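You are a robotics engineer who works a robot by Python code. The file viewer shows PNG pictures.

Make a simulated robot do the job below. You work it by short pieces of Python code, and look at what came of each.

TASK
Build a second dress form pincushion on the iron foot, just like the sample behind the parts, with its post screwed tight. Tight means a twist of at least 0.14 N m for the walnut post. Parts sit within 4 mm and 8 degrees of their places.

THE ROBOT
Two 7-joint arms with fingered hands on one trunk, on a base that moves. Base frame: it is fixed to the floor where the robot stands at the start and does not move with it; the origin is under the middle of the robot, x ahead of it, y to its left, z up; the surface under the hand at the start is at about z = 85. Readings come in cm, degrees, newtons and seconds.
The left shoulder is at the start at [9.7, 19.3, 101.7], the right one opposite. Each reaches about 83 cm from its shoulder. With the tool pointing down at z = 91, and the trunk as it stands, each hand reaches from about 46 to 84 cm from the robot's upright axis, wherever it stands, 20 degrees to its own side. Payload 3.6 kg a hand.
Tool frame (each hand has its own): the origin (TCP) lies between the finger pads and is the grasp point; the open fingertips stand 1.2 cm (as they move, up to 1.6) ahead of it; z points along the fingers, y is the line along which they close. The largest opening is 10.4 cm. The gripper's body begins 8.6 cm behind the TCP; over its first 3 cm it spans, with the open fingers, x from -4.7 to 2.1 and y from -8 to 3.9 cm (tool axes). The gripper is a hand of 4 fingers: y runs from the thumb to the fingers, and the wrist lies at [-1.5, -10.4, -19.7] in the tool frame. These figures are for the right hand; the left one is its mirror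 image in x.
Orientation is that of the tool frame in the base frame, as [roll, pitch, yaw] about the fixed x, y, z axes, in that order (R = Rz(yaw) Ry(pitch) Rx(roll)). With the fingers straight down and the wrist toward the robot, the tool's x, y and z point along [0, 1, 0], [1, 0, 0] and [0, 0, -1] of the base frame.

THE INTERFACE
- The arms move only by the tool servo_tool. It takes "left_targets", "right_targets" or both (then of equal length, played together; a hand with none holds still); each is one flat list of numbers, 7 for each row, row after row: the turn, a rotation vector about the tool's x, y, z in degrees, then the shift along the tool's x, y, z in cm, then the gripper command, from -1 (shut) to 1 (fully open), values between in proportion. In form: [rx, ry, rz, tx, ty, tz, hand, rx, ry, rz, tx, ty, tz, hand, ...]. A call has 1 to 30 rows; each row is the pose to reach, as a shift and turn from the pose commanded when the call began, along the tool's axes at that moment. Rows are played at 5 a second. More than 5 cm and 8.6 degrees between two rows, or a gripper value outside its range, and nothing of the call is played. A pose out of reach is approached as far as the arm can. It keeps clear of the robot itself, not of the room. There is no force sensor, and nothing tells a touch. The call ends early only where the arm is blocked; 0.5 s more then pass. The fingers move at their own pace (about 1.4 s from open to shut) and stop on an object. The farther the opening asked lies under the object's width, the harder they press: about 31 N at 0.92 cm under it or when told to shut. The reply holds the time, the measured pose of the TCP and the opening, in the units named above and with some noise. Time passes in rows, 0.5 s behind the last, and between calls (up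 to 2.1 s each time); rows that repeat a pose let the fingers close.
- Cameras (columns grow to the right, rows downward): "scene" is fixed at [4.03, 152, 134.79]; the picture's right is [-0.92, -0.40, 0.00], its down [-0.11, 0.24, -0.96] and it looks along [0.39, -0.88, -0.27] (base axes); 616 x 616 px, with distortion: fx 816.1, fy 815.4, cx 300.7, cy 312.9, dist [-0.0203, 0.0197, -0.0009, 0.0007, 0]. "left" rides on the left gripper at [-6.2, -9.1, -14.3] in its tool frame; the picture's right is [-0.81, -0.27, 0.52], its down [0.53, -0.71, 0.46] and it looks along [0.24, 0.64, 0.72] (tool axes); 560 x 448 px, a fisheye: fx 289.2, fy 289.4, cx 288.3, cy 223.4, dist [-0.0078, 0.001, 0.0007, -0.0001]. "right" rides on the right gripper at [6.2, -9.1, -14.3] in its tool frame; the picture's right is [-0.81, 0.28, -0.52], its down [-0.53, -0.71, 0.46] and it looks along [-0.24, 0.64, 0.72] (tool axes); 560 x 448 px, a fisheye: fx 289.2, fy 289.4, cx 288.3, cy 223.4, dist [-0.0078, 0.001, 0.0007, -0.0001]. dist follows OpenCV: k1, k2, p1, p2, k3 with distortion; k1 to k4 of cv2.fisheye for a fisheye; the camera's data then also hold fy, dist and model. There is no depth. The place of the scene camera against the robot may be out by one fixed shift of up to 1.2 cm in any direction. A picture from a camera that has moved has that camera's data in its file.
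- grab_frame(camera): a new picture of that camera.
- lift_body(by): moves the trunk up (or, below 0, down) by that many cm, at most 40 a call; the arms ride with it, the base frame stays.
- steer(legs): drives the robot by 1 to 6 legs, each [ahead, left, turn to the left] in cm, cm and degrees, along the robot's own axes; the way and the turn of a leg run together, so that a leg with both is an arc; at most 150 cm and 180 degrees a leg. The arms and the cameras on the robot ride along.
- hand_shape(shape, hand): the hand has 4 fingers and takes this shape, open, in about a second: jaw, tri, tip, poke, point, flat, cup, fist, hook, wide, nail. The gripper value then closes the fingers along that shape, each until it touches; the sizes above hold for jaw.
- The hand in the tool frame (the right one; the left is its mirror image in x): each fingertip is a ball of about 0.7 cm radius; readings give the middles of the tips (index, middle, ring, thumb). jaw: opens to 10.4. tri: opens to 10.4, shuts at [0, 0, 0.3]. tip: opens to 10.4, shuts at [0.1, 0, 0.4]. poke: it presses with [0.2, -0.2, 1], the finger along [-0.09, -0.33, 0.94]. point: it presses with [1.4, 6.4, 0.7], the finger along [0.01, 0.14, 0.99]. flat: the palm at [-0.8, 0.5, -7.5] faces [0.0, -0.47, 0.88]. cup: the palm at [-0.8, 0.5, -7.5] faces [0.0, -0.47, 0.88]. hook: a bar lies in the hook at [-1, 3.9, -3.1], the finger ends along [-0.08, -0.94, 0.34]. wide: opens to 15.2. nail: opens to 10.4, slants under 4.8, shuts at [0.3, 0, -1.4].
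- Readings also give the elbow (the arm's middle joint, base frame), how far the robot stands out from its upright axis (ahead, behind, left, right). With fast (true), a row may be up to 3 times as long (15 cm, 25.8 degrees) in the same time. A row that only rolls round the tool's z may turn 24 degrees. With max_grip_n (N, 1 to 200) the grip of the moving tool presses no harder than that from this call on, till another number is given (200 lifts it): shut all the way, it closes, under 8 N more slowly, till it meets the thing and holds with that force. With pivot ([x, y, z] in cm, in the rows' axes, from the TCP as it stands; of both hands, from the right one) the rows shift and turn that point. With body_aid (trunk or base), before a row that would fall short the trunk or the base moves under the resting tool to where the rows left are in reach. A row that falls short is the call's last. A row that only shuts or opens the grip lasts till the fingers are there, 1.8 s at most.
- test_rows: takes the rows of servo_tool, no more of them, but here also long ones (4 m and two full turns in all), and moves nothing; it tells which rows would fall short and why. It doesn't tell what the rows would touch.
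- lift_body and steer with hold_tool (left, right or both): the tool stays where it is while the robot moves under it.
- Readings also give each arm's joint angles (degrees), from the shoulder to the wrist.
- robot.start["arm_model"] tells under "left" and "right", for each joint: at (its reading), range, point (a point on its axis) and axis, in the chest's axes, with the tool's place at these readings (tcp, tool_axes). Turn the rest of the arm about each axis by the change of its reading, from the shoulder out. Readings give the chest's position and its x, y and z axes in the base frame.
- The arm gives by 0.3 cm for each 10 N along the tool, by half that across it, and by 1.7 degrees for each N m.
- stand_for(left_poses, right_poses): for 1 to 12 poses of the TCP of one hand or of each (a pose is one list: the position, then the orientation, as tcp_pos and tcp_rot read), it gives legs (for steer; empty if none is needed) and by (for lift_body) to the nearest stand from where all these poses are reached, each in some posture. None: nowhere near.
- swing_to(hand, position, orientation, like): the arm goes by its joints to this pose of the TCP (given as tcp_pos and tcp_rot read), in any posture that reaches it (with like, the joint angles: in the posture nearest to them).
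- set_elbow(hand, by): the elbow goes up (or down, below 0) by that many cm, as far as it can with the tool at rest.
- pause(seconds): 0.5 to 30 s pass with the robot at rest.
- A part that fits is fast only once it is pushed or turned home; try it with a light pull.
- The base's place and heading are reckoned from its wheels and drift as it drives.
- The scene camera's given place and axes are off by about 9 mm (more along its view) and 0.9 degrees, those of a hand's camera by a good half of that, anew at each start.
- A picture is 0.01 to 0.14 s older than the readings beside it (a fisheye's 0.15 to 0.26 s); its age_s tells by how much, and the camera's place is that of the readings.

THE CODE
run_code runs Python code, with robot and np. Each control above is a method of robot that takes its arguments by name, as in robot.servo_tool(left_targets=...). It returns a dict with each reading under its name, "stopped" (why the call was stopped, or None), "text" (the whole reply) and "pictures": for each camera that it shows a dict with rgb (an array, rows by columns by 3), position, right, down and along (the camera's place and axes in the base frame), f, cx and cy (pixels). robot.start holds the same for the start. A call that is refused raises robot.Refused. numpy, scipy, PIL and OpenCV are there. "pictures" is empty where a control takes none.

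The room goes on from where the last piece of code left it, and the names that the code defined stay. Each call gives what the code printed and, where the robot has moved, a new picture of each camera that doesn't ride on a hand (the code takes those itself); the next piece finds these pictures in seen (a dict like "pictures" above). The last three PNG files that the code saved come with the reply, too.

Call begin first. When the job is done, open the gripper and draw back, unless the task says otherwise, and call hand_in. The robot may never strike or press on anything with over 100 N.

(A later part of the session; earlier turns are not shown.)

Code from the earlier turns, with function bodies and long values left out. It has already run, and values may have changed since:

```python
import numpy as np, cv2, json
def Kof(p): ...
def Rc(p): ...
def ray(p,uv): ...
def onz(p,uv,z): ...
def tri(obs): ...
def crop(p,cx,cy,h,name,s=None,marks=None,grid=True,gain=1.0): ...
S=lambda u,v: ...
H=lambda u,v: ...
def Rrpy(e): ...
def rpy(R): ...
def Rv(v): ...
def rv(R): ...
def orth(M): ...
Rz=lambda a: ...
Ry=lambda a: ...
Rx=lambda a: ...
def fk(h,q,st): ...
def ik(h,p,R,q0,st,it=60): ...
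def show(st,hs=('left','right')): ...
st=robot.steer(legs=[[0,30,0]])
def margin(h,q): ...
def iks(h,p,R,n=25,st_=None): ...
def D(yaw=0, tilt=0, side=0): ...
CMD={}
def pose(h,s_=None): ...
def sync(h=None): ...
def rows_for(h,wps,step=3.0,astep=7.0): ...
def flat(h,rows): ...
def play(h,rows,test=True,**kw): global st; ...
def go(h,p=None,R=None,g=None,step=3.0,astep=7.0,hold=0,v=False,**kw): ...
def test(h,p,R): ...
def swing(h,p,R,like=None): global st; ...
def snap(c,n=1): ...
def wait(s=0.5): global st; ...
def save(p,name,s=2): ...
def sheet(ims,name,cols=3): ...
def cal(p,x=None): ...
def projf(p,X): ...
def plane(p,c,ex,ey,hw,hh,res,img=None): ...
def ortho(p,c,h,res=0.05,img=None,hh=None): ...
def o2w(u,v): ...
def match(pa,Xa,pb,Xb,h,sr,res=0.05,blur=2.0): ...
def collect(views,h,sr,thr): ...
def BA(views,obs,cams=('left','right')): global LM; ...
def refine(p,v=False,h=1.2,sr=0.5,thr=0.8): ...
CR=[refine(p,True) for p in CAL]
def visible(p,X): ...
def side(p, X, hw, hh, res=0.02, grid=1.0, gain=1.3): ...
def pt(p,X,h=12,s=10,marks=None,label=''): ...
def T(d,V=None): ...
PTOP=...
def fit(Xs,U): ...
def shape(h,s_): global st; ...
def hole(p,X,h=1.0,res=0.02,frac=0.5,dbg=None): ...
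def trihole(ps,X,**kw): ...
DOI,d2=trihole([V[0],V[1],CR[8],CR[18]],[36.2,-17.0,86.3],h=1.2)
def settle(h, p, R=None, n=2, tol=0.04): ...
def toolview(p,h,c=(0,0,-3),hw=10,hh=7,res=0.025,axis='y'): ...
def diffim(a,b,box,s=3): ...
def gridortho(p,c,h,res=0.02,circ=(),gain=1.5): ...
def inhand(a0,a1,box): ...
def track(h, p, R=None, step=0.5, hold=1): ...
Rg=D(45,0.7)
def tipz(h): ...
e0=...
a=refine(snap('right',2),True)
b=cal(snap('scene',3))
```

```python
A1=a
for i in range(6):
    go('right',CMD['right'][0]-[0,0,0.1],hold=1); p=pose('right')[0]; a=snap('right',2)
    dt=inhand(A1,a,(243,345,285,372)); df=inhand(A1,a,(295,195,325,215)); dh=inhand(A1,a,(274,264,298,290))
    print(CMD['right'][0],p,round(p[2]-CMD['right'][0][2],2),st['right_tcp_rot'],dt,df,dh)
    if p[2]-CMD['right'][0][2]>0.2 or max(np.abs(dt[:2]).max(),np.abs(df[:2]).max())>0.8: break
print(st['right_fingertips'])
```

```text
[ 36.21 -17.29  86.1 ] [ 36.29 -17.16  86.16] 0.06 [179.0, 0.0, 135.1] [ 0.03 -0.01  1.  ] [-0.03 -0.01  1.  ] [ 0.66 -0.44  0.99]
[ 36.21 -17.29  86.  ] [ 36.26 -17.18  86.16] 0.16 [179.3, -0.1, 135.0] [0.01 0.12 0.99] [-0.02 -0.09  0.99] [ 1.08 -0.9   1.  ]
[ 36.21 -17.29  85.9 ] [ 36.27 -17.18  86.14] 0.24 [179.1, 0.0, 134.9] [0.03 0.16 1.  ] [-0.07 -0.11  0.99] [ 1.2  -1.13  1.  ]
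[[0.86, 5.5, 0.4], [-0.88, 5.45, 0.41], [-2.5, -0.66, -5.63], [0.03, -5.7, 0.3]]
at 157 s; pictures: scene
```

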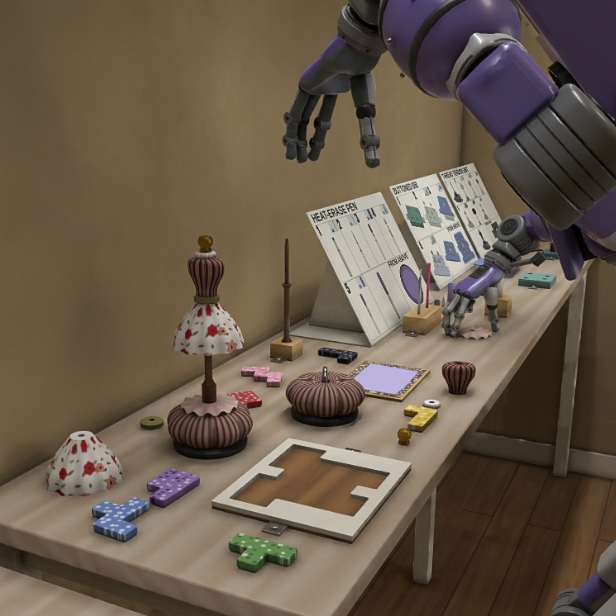

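```python
go('right',[36.24,-17.27,86.24],hold=1)
go('right',g=0.66,hold=2,max_grip_n=5); go('right',g=0.2,hold=6,max_grip_n=5,v=True); print(st['right_fingertips'])
A0=refine(snap('right',2),True); print(hole(A0,DOI,1.0)[1]); P0=pose('right')
go('right',CMD['right'][0]+[0,0,2.4],step=0.6,hold=1,v=True); wait(0.5); print(st['right_fingertips'])
a=refine(snap('right',2),True); b=cal(snap('scene',4))
sheet([diffim(A0,a,(190,180,390,390)),side(b,DOI+[0,0,2],7,5)],'a.png',2)
```

```text
right at [36.28, -17.38, 86.19] [179.5, -0.2, 135.1] err [ 0.04 -0.11 -0.05] [0.   0.14 0.2 ] w 7.21 q [ 92.  96. -99.  91. 137. -41. -80.]
[[0.83, 4.48, 0.42], [-1.0, 4.44, 0.43], [-2.55, -0.51, -6.36], [0.05, -4.41, 0.35]]
refine 4 [-0.07 -0.07 -0.1   0.1  -0.11 -0.02] 0.08
[ 36.36 -17.09  86.09]
right at [36.45, -17.25, 88.53] [179.5, -0.1, 135.1] err [ 0.21  0.02 -0.11] [-0.07  0.07  0.2 ] w 7.21 q [ 92.  98. -96.  93. 133. -44. -76.]
[[0.83, 4.48, 0.42], [-1.0, 4.44, 0.43], [-2.55, -0.51, -6.36], [0.05, -4.41, 0.35]]
refine 5 [ 0.02  0.01  0.   -0.05 -0.01 -0.03] 0.08
at 162 s; pictures: scene, a.png
```

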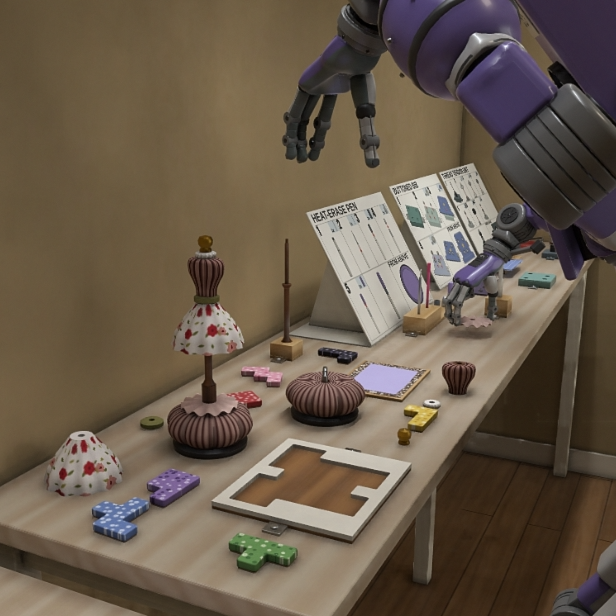

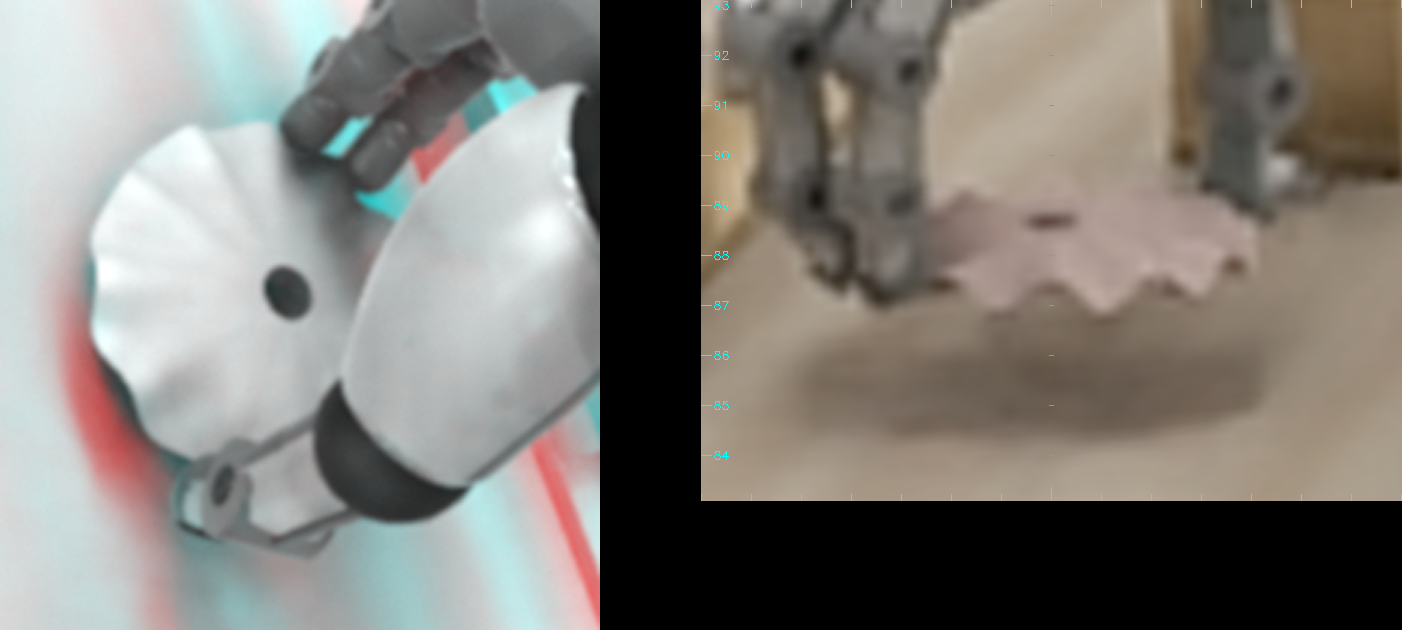

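```python
go('right',[37,-15,100],step=2); go('right',[48.45,37.78,98],step=3); go('right',[48.45,37.78,95.3],step=1,hold=2,v=True); wait(0.5)
a=refine(snap('right',3),True); b=cal(snap('scene',4))
Hh,dbg=trihole([a,b],pose('right')[0]+[0,0,0.1],h=1.0)
sheet([gridortho(a,[48.45,37.78,Hh[2]],3,0.01,[0.55]),side(b,[48.45,37.78,93.5],6,4,0.0133)]+dbg,'a.png',2); save(a,'r.png')
```

```text
right at [48.26, 37.83, 95.4] [179.2, 0.1, 135.1] err [-0.19  0.05  0.1 ] [ 0.   -0.28  0.2 ] w 7.59 q [ 96.  22. -79. 106.  51. -68.  39.]
refine 7 [ 0.11  0.06 -0.   -0.03 -0.01 -0.06] 0.14
[48.35 37.97 95.37] 0.2 [np.float64(1.1), np.float64(1.0)]
at 170 s; pictures: scene, a.png, r.png
```

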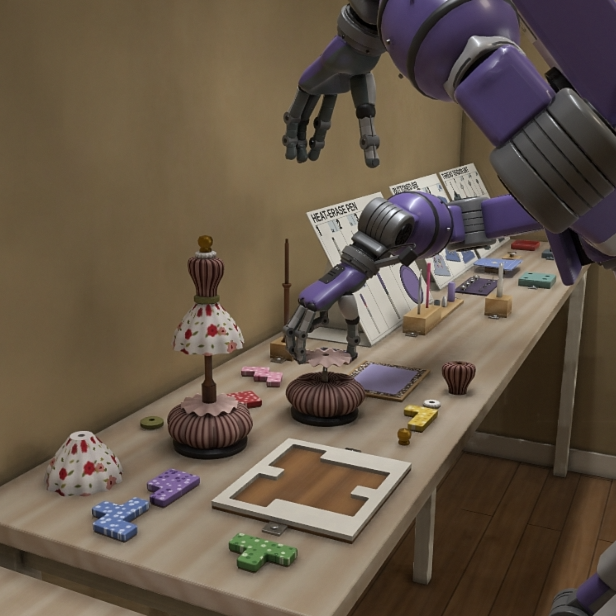

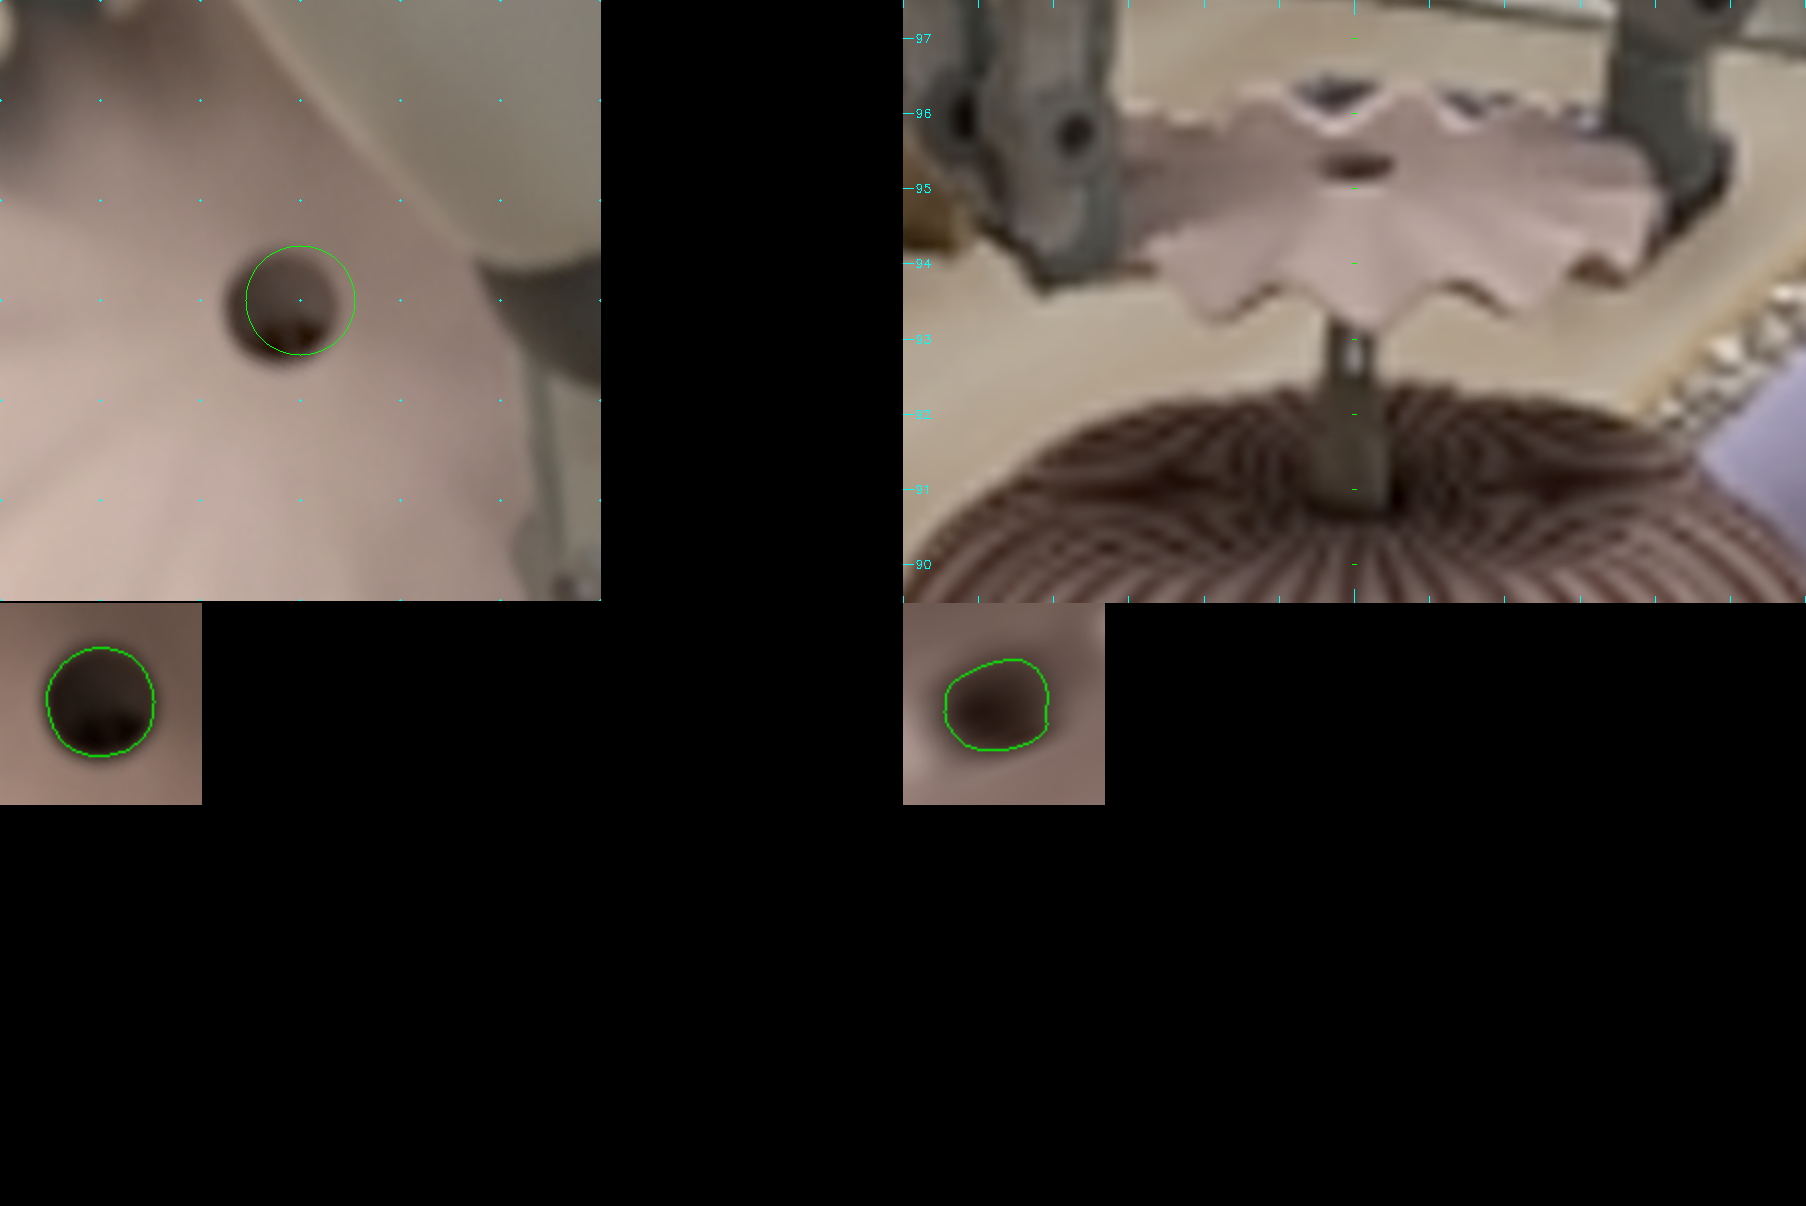

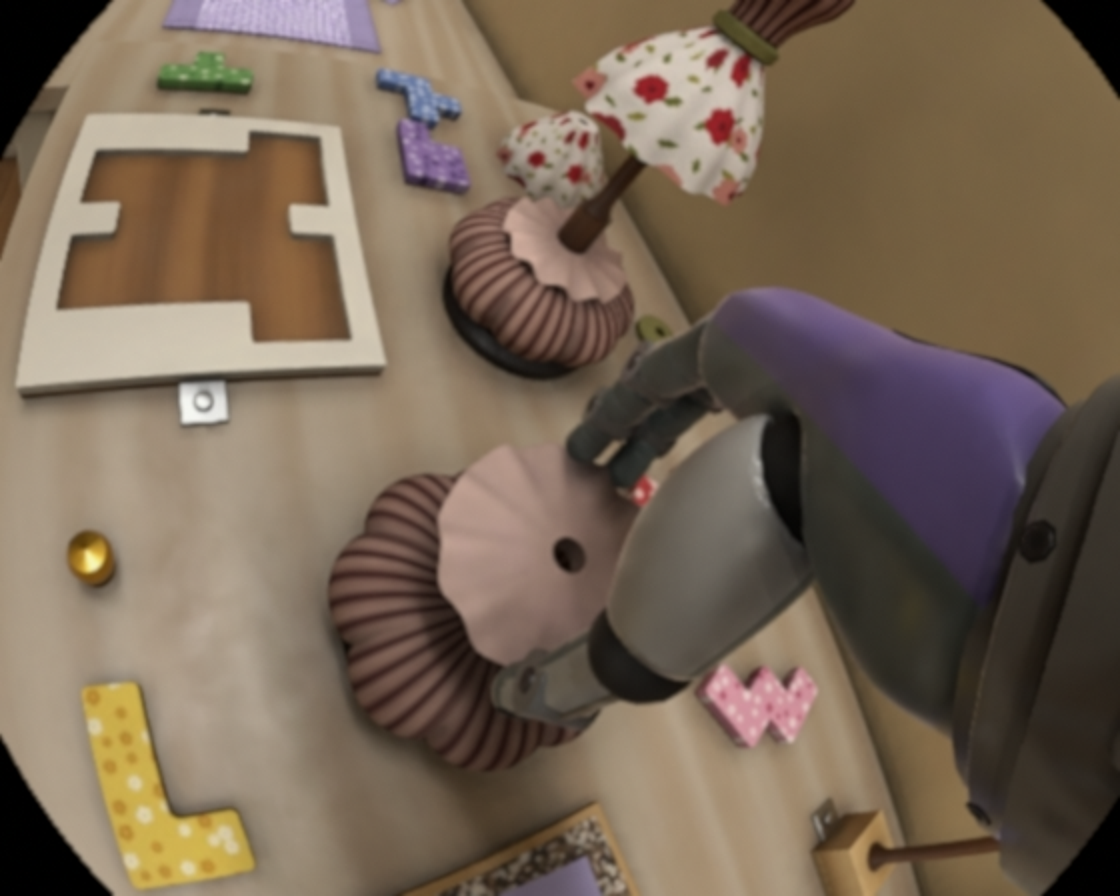

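```python
def meas(hz,h='right',r=1.0):
    a=refine(snap(h,2)); X=hole(a,[AX[0],AX[1],hz],r)[1]; return a,X
AX=np.array([48.45,37.78]); dz=Hh[2]-pose('right')[0][2]
go('right',CMD['right'][0]+[0.1,-0.19,-0.9],step=0.5,hold=2)
for i in range(3):
    a,X=meas(pose('right')[0][2]+dz); print(X,pose('right')[0])
    e=AX-X[:2]
    if np.linalg.norm(e)<0.06: break
    go('right',CMD['right'][0]+[e[0]*0.8,e[1]*0.8,0],hold=2)
A1=a
for i in range(4):
    go('right',CMD['right'][0]-[0,0,0.4],hold=1); a=snap('right'); d=inhand(A1,a,(215,240,250,310)); print(CMD['right'][0],pose('right')[0],d)
    if np.abs(d[:2]).max()>1.5: break
a=refine(snap('right',2)); b=cal(snap('scene',4))
sheet([gridortho(a,[48.45,37.78,pose('right')[0][2]+dz],3,0.01,[0.55]),side(b,[48.45,37.78,92.5],6,4,0.0133)],'a.png',2)
```

```text
[48.64 37.75 94.4 ] [48.5  37.66 94.44]
[48.63 37.81 94.28] [48.44 37.58 94.32]
[48.36 37.73 94.51] [48.4  37.58 94.55]
[48.32 37.63 94.  ] [48.28 37.6  93.97] [-0.06 -0.62  1.  ]
[48.32 37.63 93.6 ] [48.16 37.72 93.57] [-0.27 -0.79  0.97]
[48.32 37.63 93.2 ] [48.23 37.71 93.24] [-0.24 -0.69  0.99]
[48.32 37.63 92.8 ] [48.38 37.66 92.76] [-0.06 -1.44  0.97]
at 175 s; pictures: scene, a.png
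```

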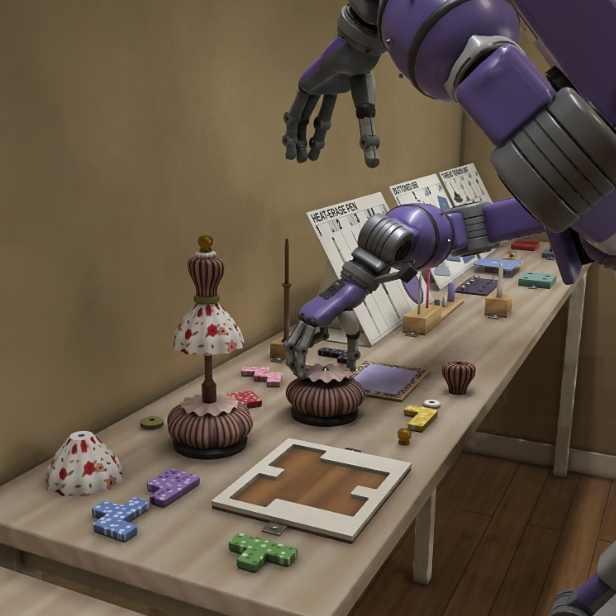

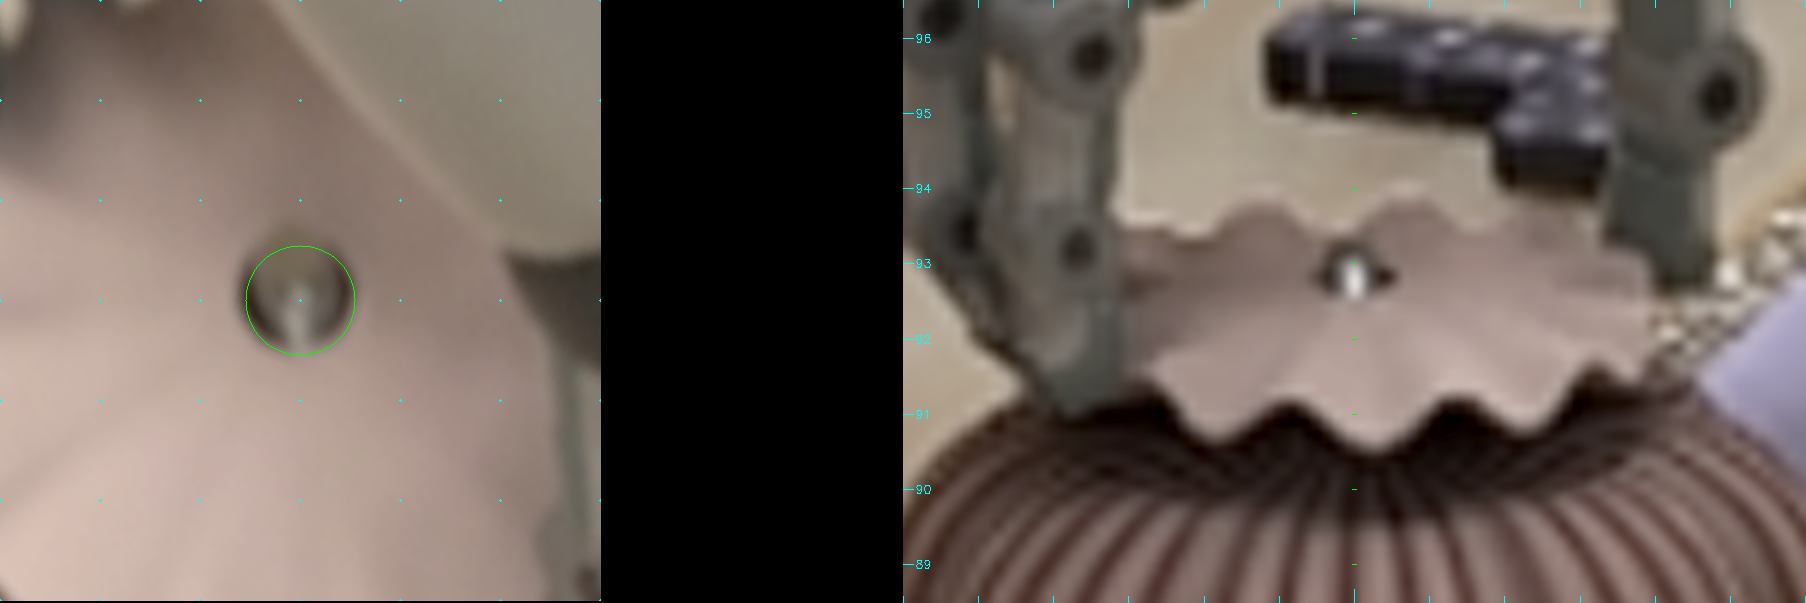

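```python
for i in range(3):
    go('right',CMD['right'][0]-[0,0,0.29],hold=1); a=snap('right'); d=inhand(A1,a,(275,215,300,255)); print(CMD['right'][0],pose('right')[0],d,st['right_gripper_width'])
b=cal(snap('scene',3)); i1=side(b,[48.45,37.78,91.5],6,4,0.0133)
go('right',g=0.85,hold=4,max_grip_n=5); go('right',CMD['right'][0]+[0,0,8],step=1.2); wait(0.5)
a=refine(snap('right',2),True); b=cal(snap('scene',4))
sheet([i1,side(b,[48.45,37.78,91.5],6,4,0.0133),side(b,[59.46,55.7,91.5],6,4,0.0133),gridortho(a,[48.45,37.78,91.9],6,0.02,[0.55,4.05])],'a.png',2)
```

```text
[48.32 37.63 92.51] [48.37 37.62 92.46] [0.04 0.06 1.  ] 7.66
[48.32 37.63 92.22] [48.38 37.72 92.28] [0.07 0.01 1.  ] 7.66
[48.32 37.63 91.93] [48.46 37.77 91.92] [ 0.08 -0.18  0.98] 7.66
refine 9 [ 0.05 -0.09  0.03  0.03  0.04 -0.03] 0.11
at 181 s; pictures: scene, a.png
```

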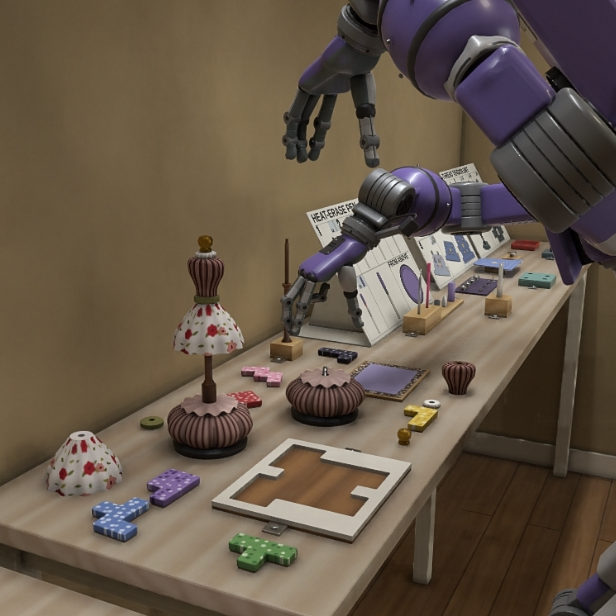

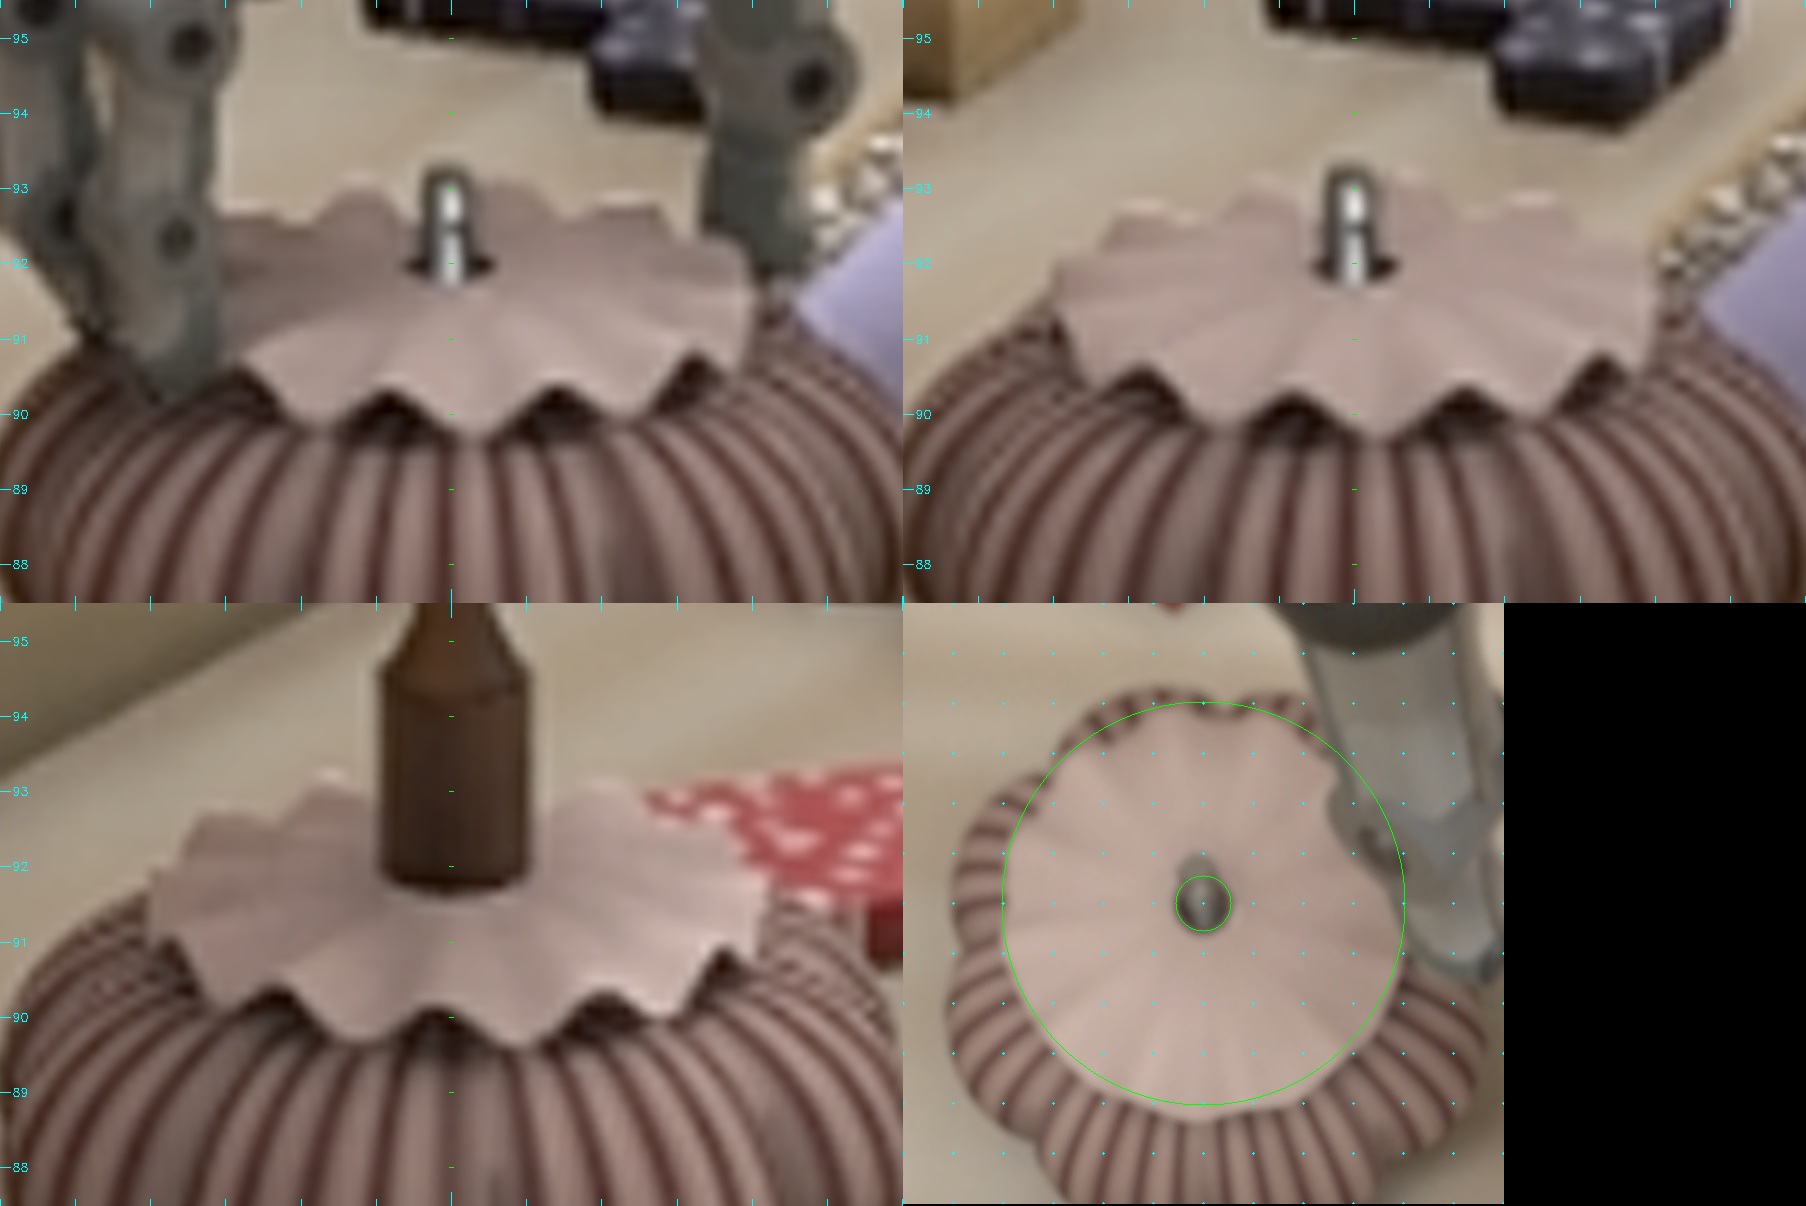

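```python
Rg=D(30)
print(test('right',[66.39,13.06,113],Rg))
go('right',[50,30,114],Rg,g=-0.2,max_grip_n=30); go('right',[66.39,13.06,115],Rg,v=True); settle('right',[66.39,13.06,111],Rg); wait(0.5)
print(st['right_fingertips'])
a=refine(snap('right',2),True); b=cal(snap('scene',4))
sheet([pt(a,PTOP,60,6,marks=[PTOP,pose('right')[0],PTOP-[0,0,5],PTOP-[0,0,9]]),toolview(b,'right',c=(0,0,0),hw=8,hh=9)],'a.png',2); save(a,'r.png')
```

```text
every row is in reach
right fingertips at the last pose, as now bent (base frame): [[70.7, 16.6, 112.6], [71.6, 15.1, 112.6], [67.0, 10.6, 118.6], [61.6, 10.3, 112.7]]
right at [66.75, 13.23, 114.7] [179.9, -0.4, 120.1] err [ 0.36  0.17 -0.3 ] [0.4  0.11 0.1 ] w 3.98 q [115.  31. -62.  63.  78. -78.  -1.]
right settled [ 66.36  13.12 111.21] [-0.03  0.06  0.21] [-0.03  0.45  0.1 ] w 3.98
[[0.91, 2.7, 0.42], [-0.9, 2.8, 0.46], [-2.48, -0.72, -5.5], [0.01, -2.88, 0.23]]
refine 9 [ 0.1   0.04 -0.03 -0.03  0.01 -0.04] 0.11
at 187 s; pictures: scene, a.png, r.png
```

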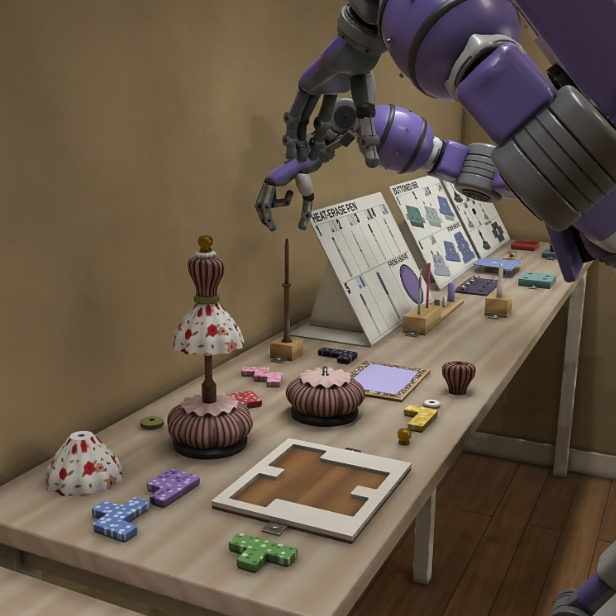

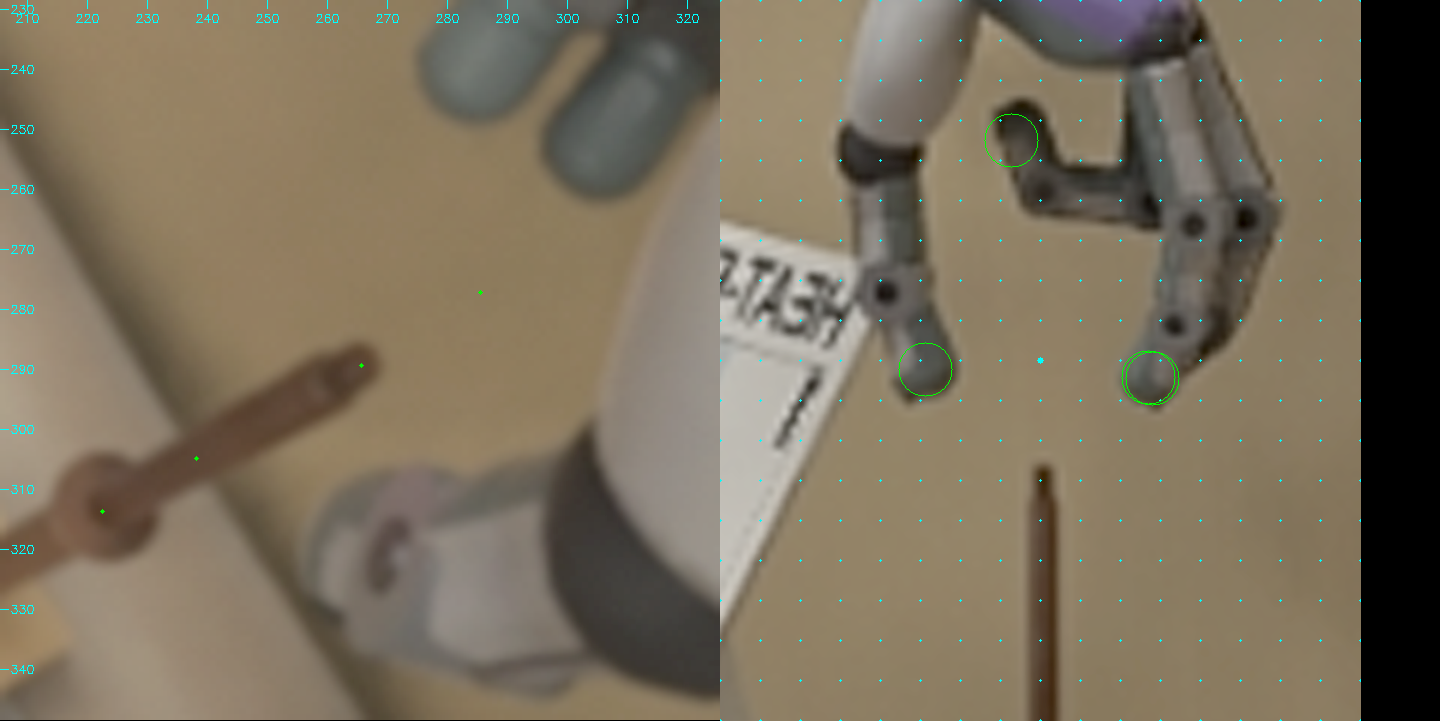

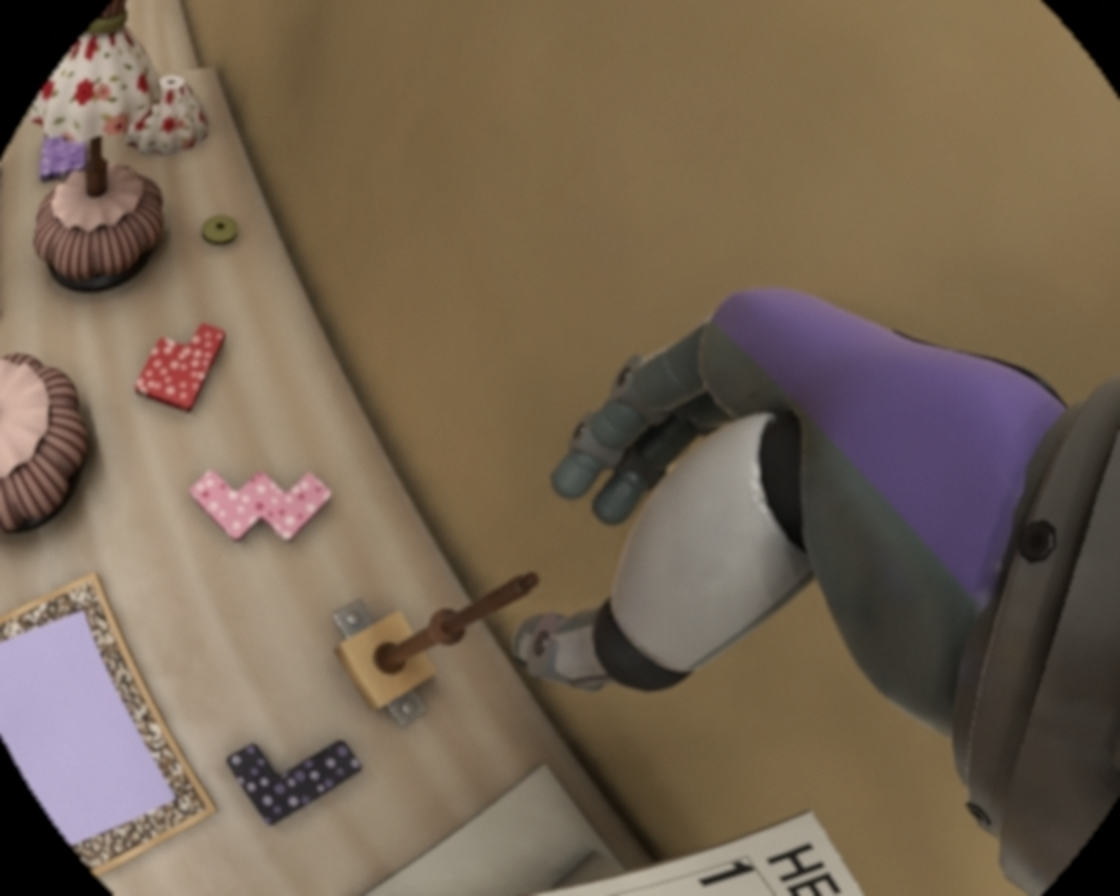

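```python
go('right',CMD['right'][0]+[0.05,0.0,-6.7],step=1.2,hold=1,v=True)
go('right',g=-0.6,hold=2,max_grip_n=8); go('right',g=-1,hold=6,max_grip_n=8,v=True); print(st['right_fingertips']); wait(0.5)
a=refine(snap('right',2),True); b=cal(snap('scene',4))
sheet([pt(a,pose('right')[0],60,6,marks=[PTOP,pose('right')[0],PTOP-[0,0,5],PTOP-[0,0,9]]),toolview(b,'right',c=(0,0,0),hw=8,hh=9)],'a.png',2); save(a,'r.png')
```

```text
right at [66.29, 12.98, 104.53] [-179.6, -0.1, 120.0] err [-0.02  0.02  0.04] [-0.05  0.09  0.1 ] w 3.98 q [105.  36. -65.  71.  75. -69.   2.]
right at [66.29, 12.97, 104.51] [-179.6, 0.1, 120.0] err [-0.02  0.01  0.02] [-0.22 -0.01  0.1 ] w 0.0 q [105.  36. -65.  71.  75. -69.   2.]
[[0.89, 0.25, 0.39], [-0.92, 0.45, 0.3], [-2.45, -0.5, -6.56], [0.01, -0.39, 0.25]]
refine 7 [ 0.01 -0.03 -0.04  0.04 -0.12 -0.08] 0.11
at 193 s; pictures: scene, a.png, r.png
```

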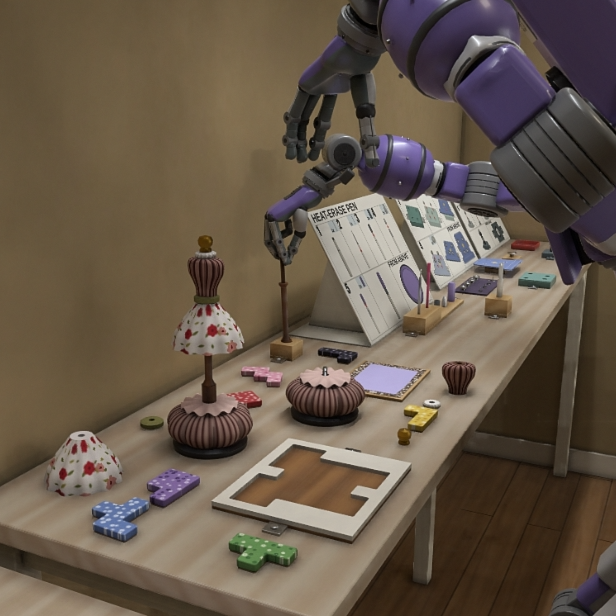

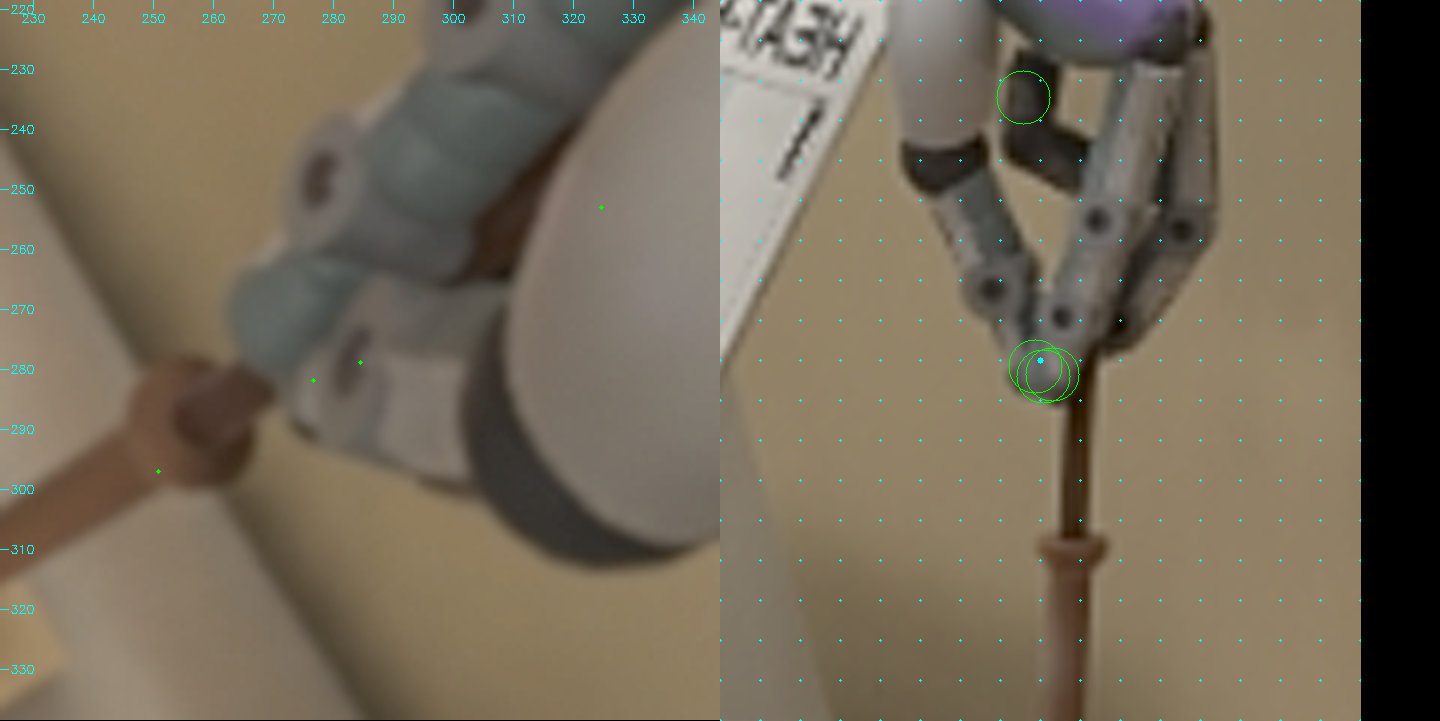

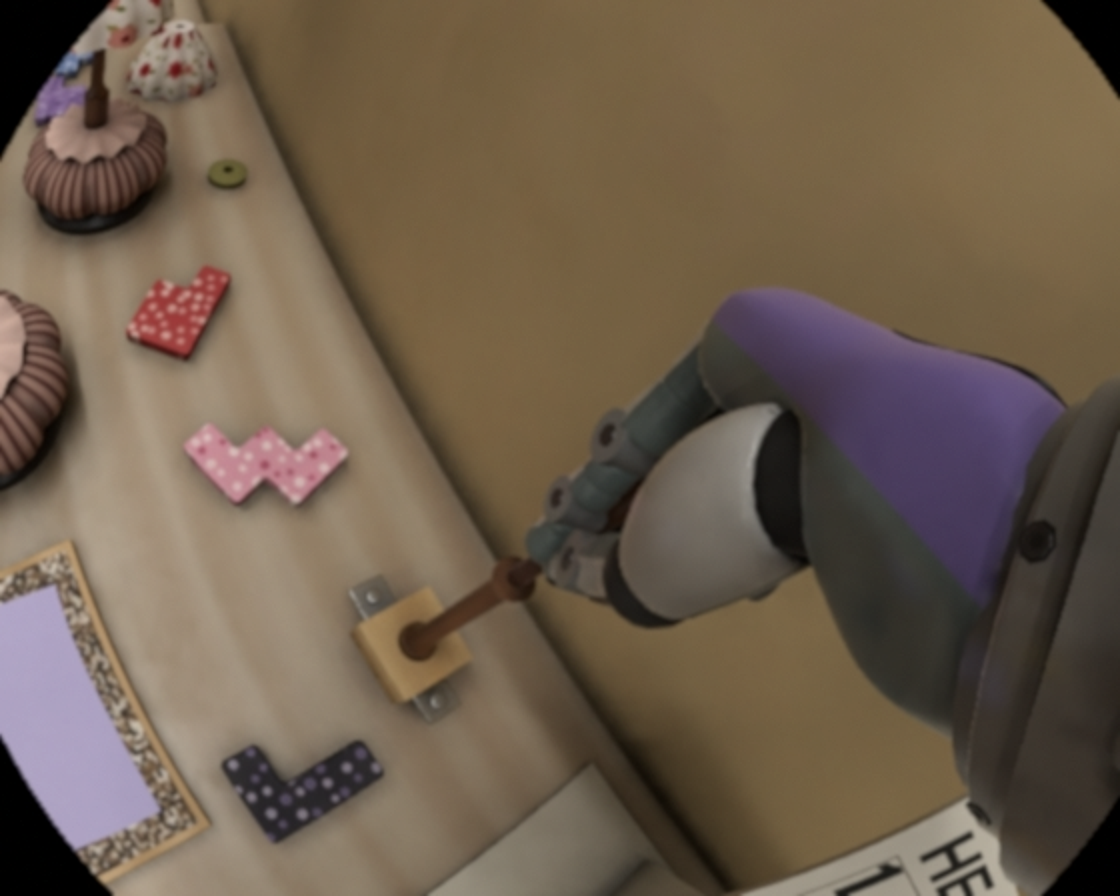

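```python
go('right',g=-0.8,hold=2,max_grip_n=8); go('right',g=-0.5,hold=2); go('right',g=-0.1,hold=3); wait(0.5)
b=cal(snap('scene',3)); i1=toolview(b,'right',c=(0,0,0),hw=8,hh=9); a=refine(snap('right',2),True)
sheet([pt(a,pose('right')[0],60,6,marks=[PTOP,pose('right')[0],PTOP-[0,0,5],PTOP-[0,0,9]]),i1],'a.png',2)
```

```text
refine 7 [ 0.01 -0.03 -0.05  0.04 -0.13 -0.08] 0.1
at 197 s; pictures: scene, a.png
```

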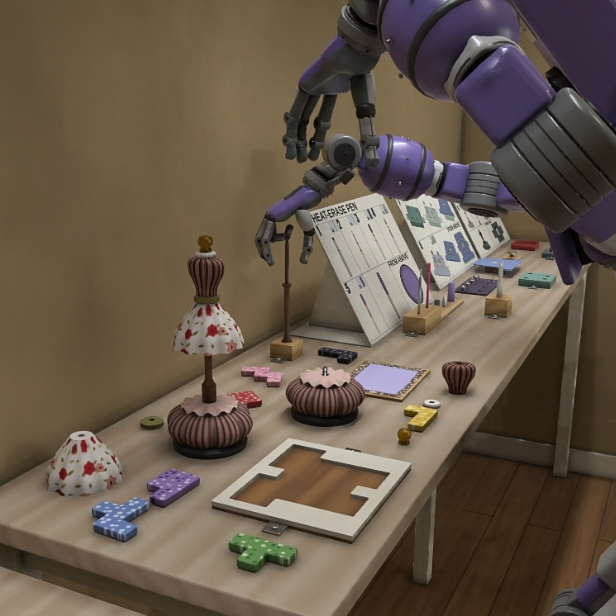

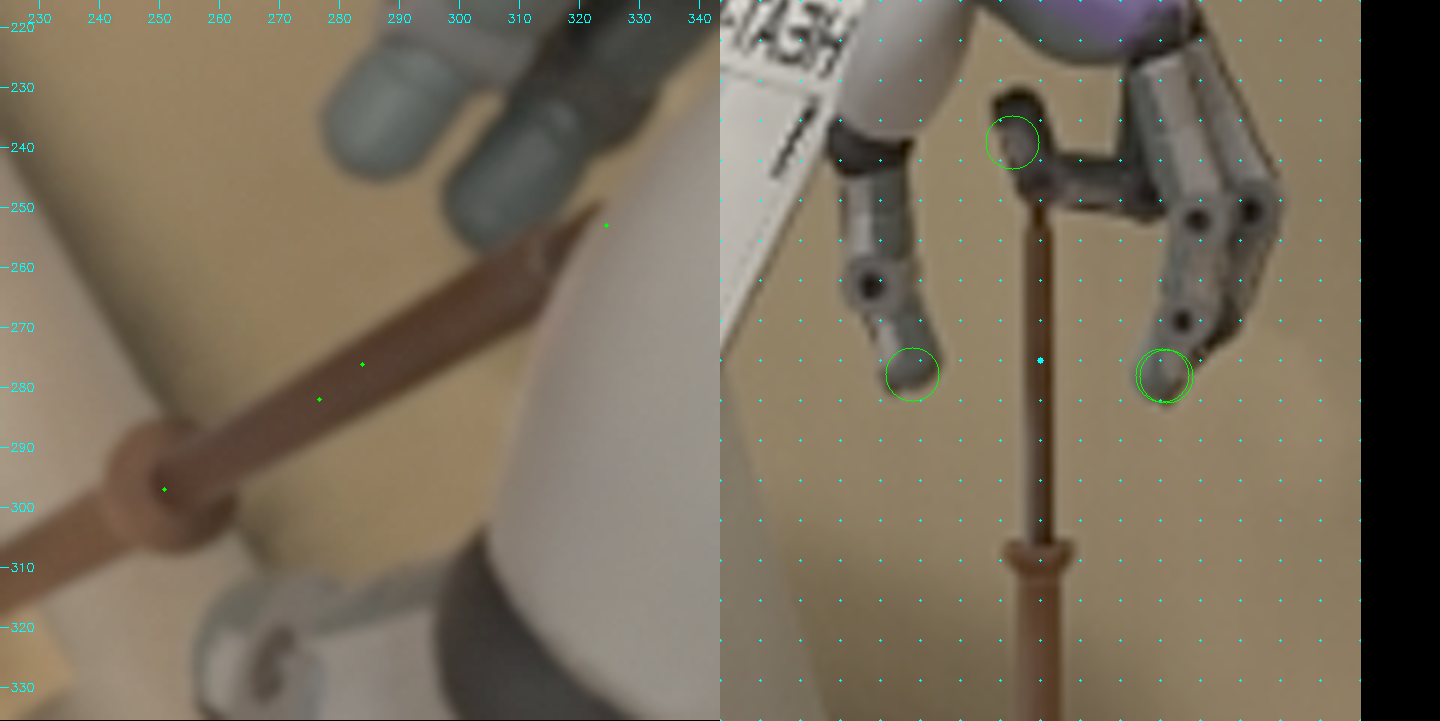

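```python
go('right',CMD['right'][0]+[0,0,11],step=1.5)
shape('right','tip')
for g in (-0.5,-0.85,-1,-0.4):
    go('right',g=g,hold=3,max_grip_n=15); print(g,st['right_gripper_width'],st['right_fingertips'])
    if g==-0.85: wait(0.5); b=cal(snap('scene',3)); i0=toolview(b,'right',c=(0,0,-2),hw=6,hh=6,res=0.02); a=cal(snap('right',2)); i1=pt(a,pose('right')[0],50,6)
go('right',[66.33,13.0,110],step=1.5); go('right',[66.33,13.0,106.8],step=1,hold=2,v=True); wait(0.5)
a=refine(snap('right',2),True); b=cal(snap('scene',4))
sheet([i1,i0,pt(a,pose('right')[0],50,6,marks=[PTOP,pose('right')[0],PTOP-[0,0,5],PTOP-[0,0,9]]),toolview(b,'right',c=(0,0,-2),hw=6,hh=6,res=0.02)],'a.png',2)
```

```text
9.92 [[0.16, 5.81, 0.28], [-0.75, -0.47, -4.31], [-2.49, -0.7, -5.44], [-0.02, -5.92, 0.2]]
-0.5 2.53 [[0.01, 1.96, 0.44], [-0.86, -0.42, -4.7], [-2.49, -0.7, -5.44], [0.04, -2.09, 0.29]]
-0.85 0.72 [[0.07, 1.06, 0.45], [-0.86, -0.42, -4.7], [-2.49, -0.7, -5.44], [-0.05, -1.15, 0.29]]
-1 0.0 [[0.18, 0.29, 0.32], [-0.85, -0.26, -5.47], [-2.52, -0.63, -6.24], [-0.14, -0.48, 0.25]]
-0.4 3.36 [[-0.02, 2.32, 0.44], [-0.91, -0.35, -4.7], [-2.46, -0.75, -5.62], [0.02, -2.35, 0.32]]
right at [66.36, 13.04, 106.89] [-179.6, -0.2, 120.0] err [0.03 0.04 0.09] [0.04 0.14 0.1 ] w 3.36 q [107.  35. -64.  70.  75. -71.   1.]
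refine 8 [ 0.05  0.06  0.03  0.   -0.02 -0.  ] 0.12
at 211 s; pictures: scene, a.png
```

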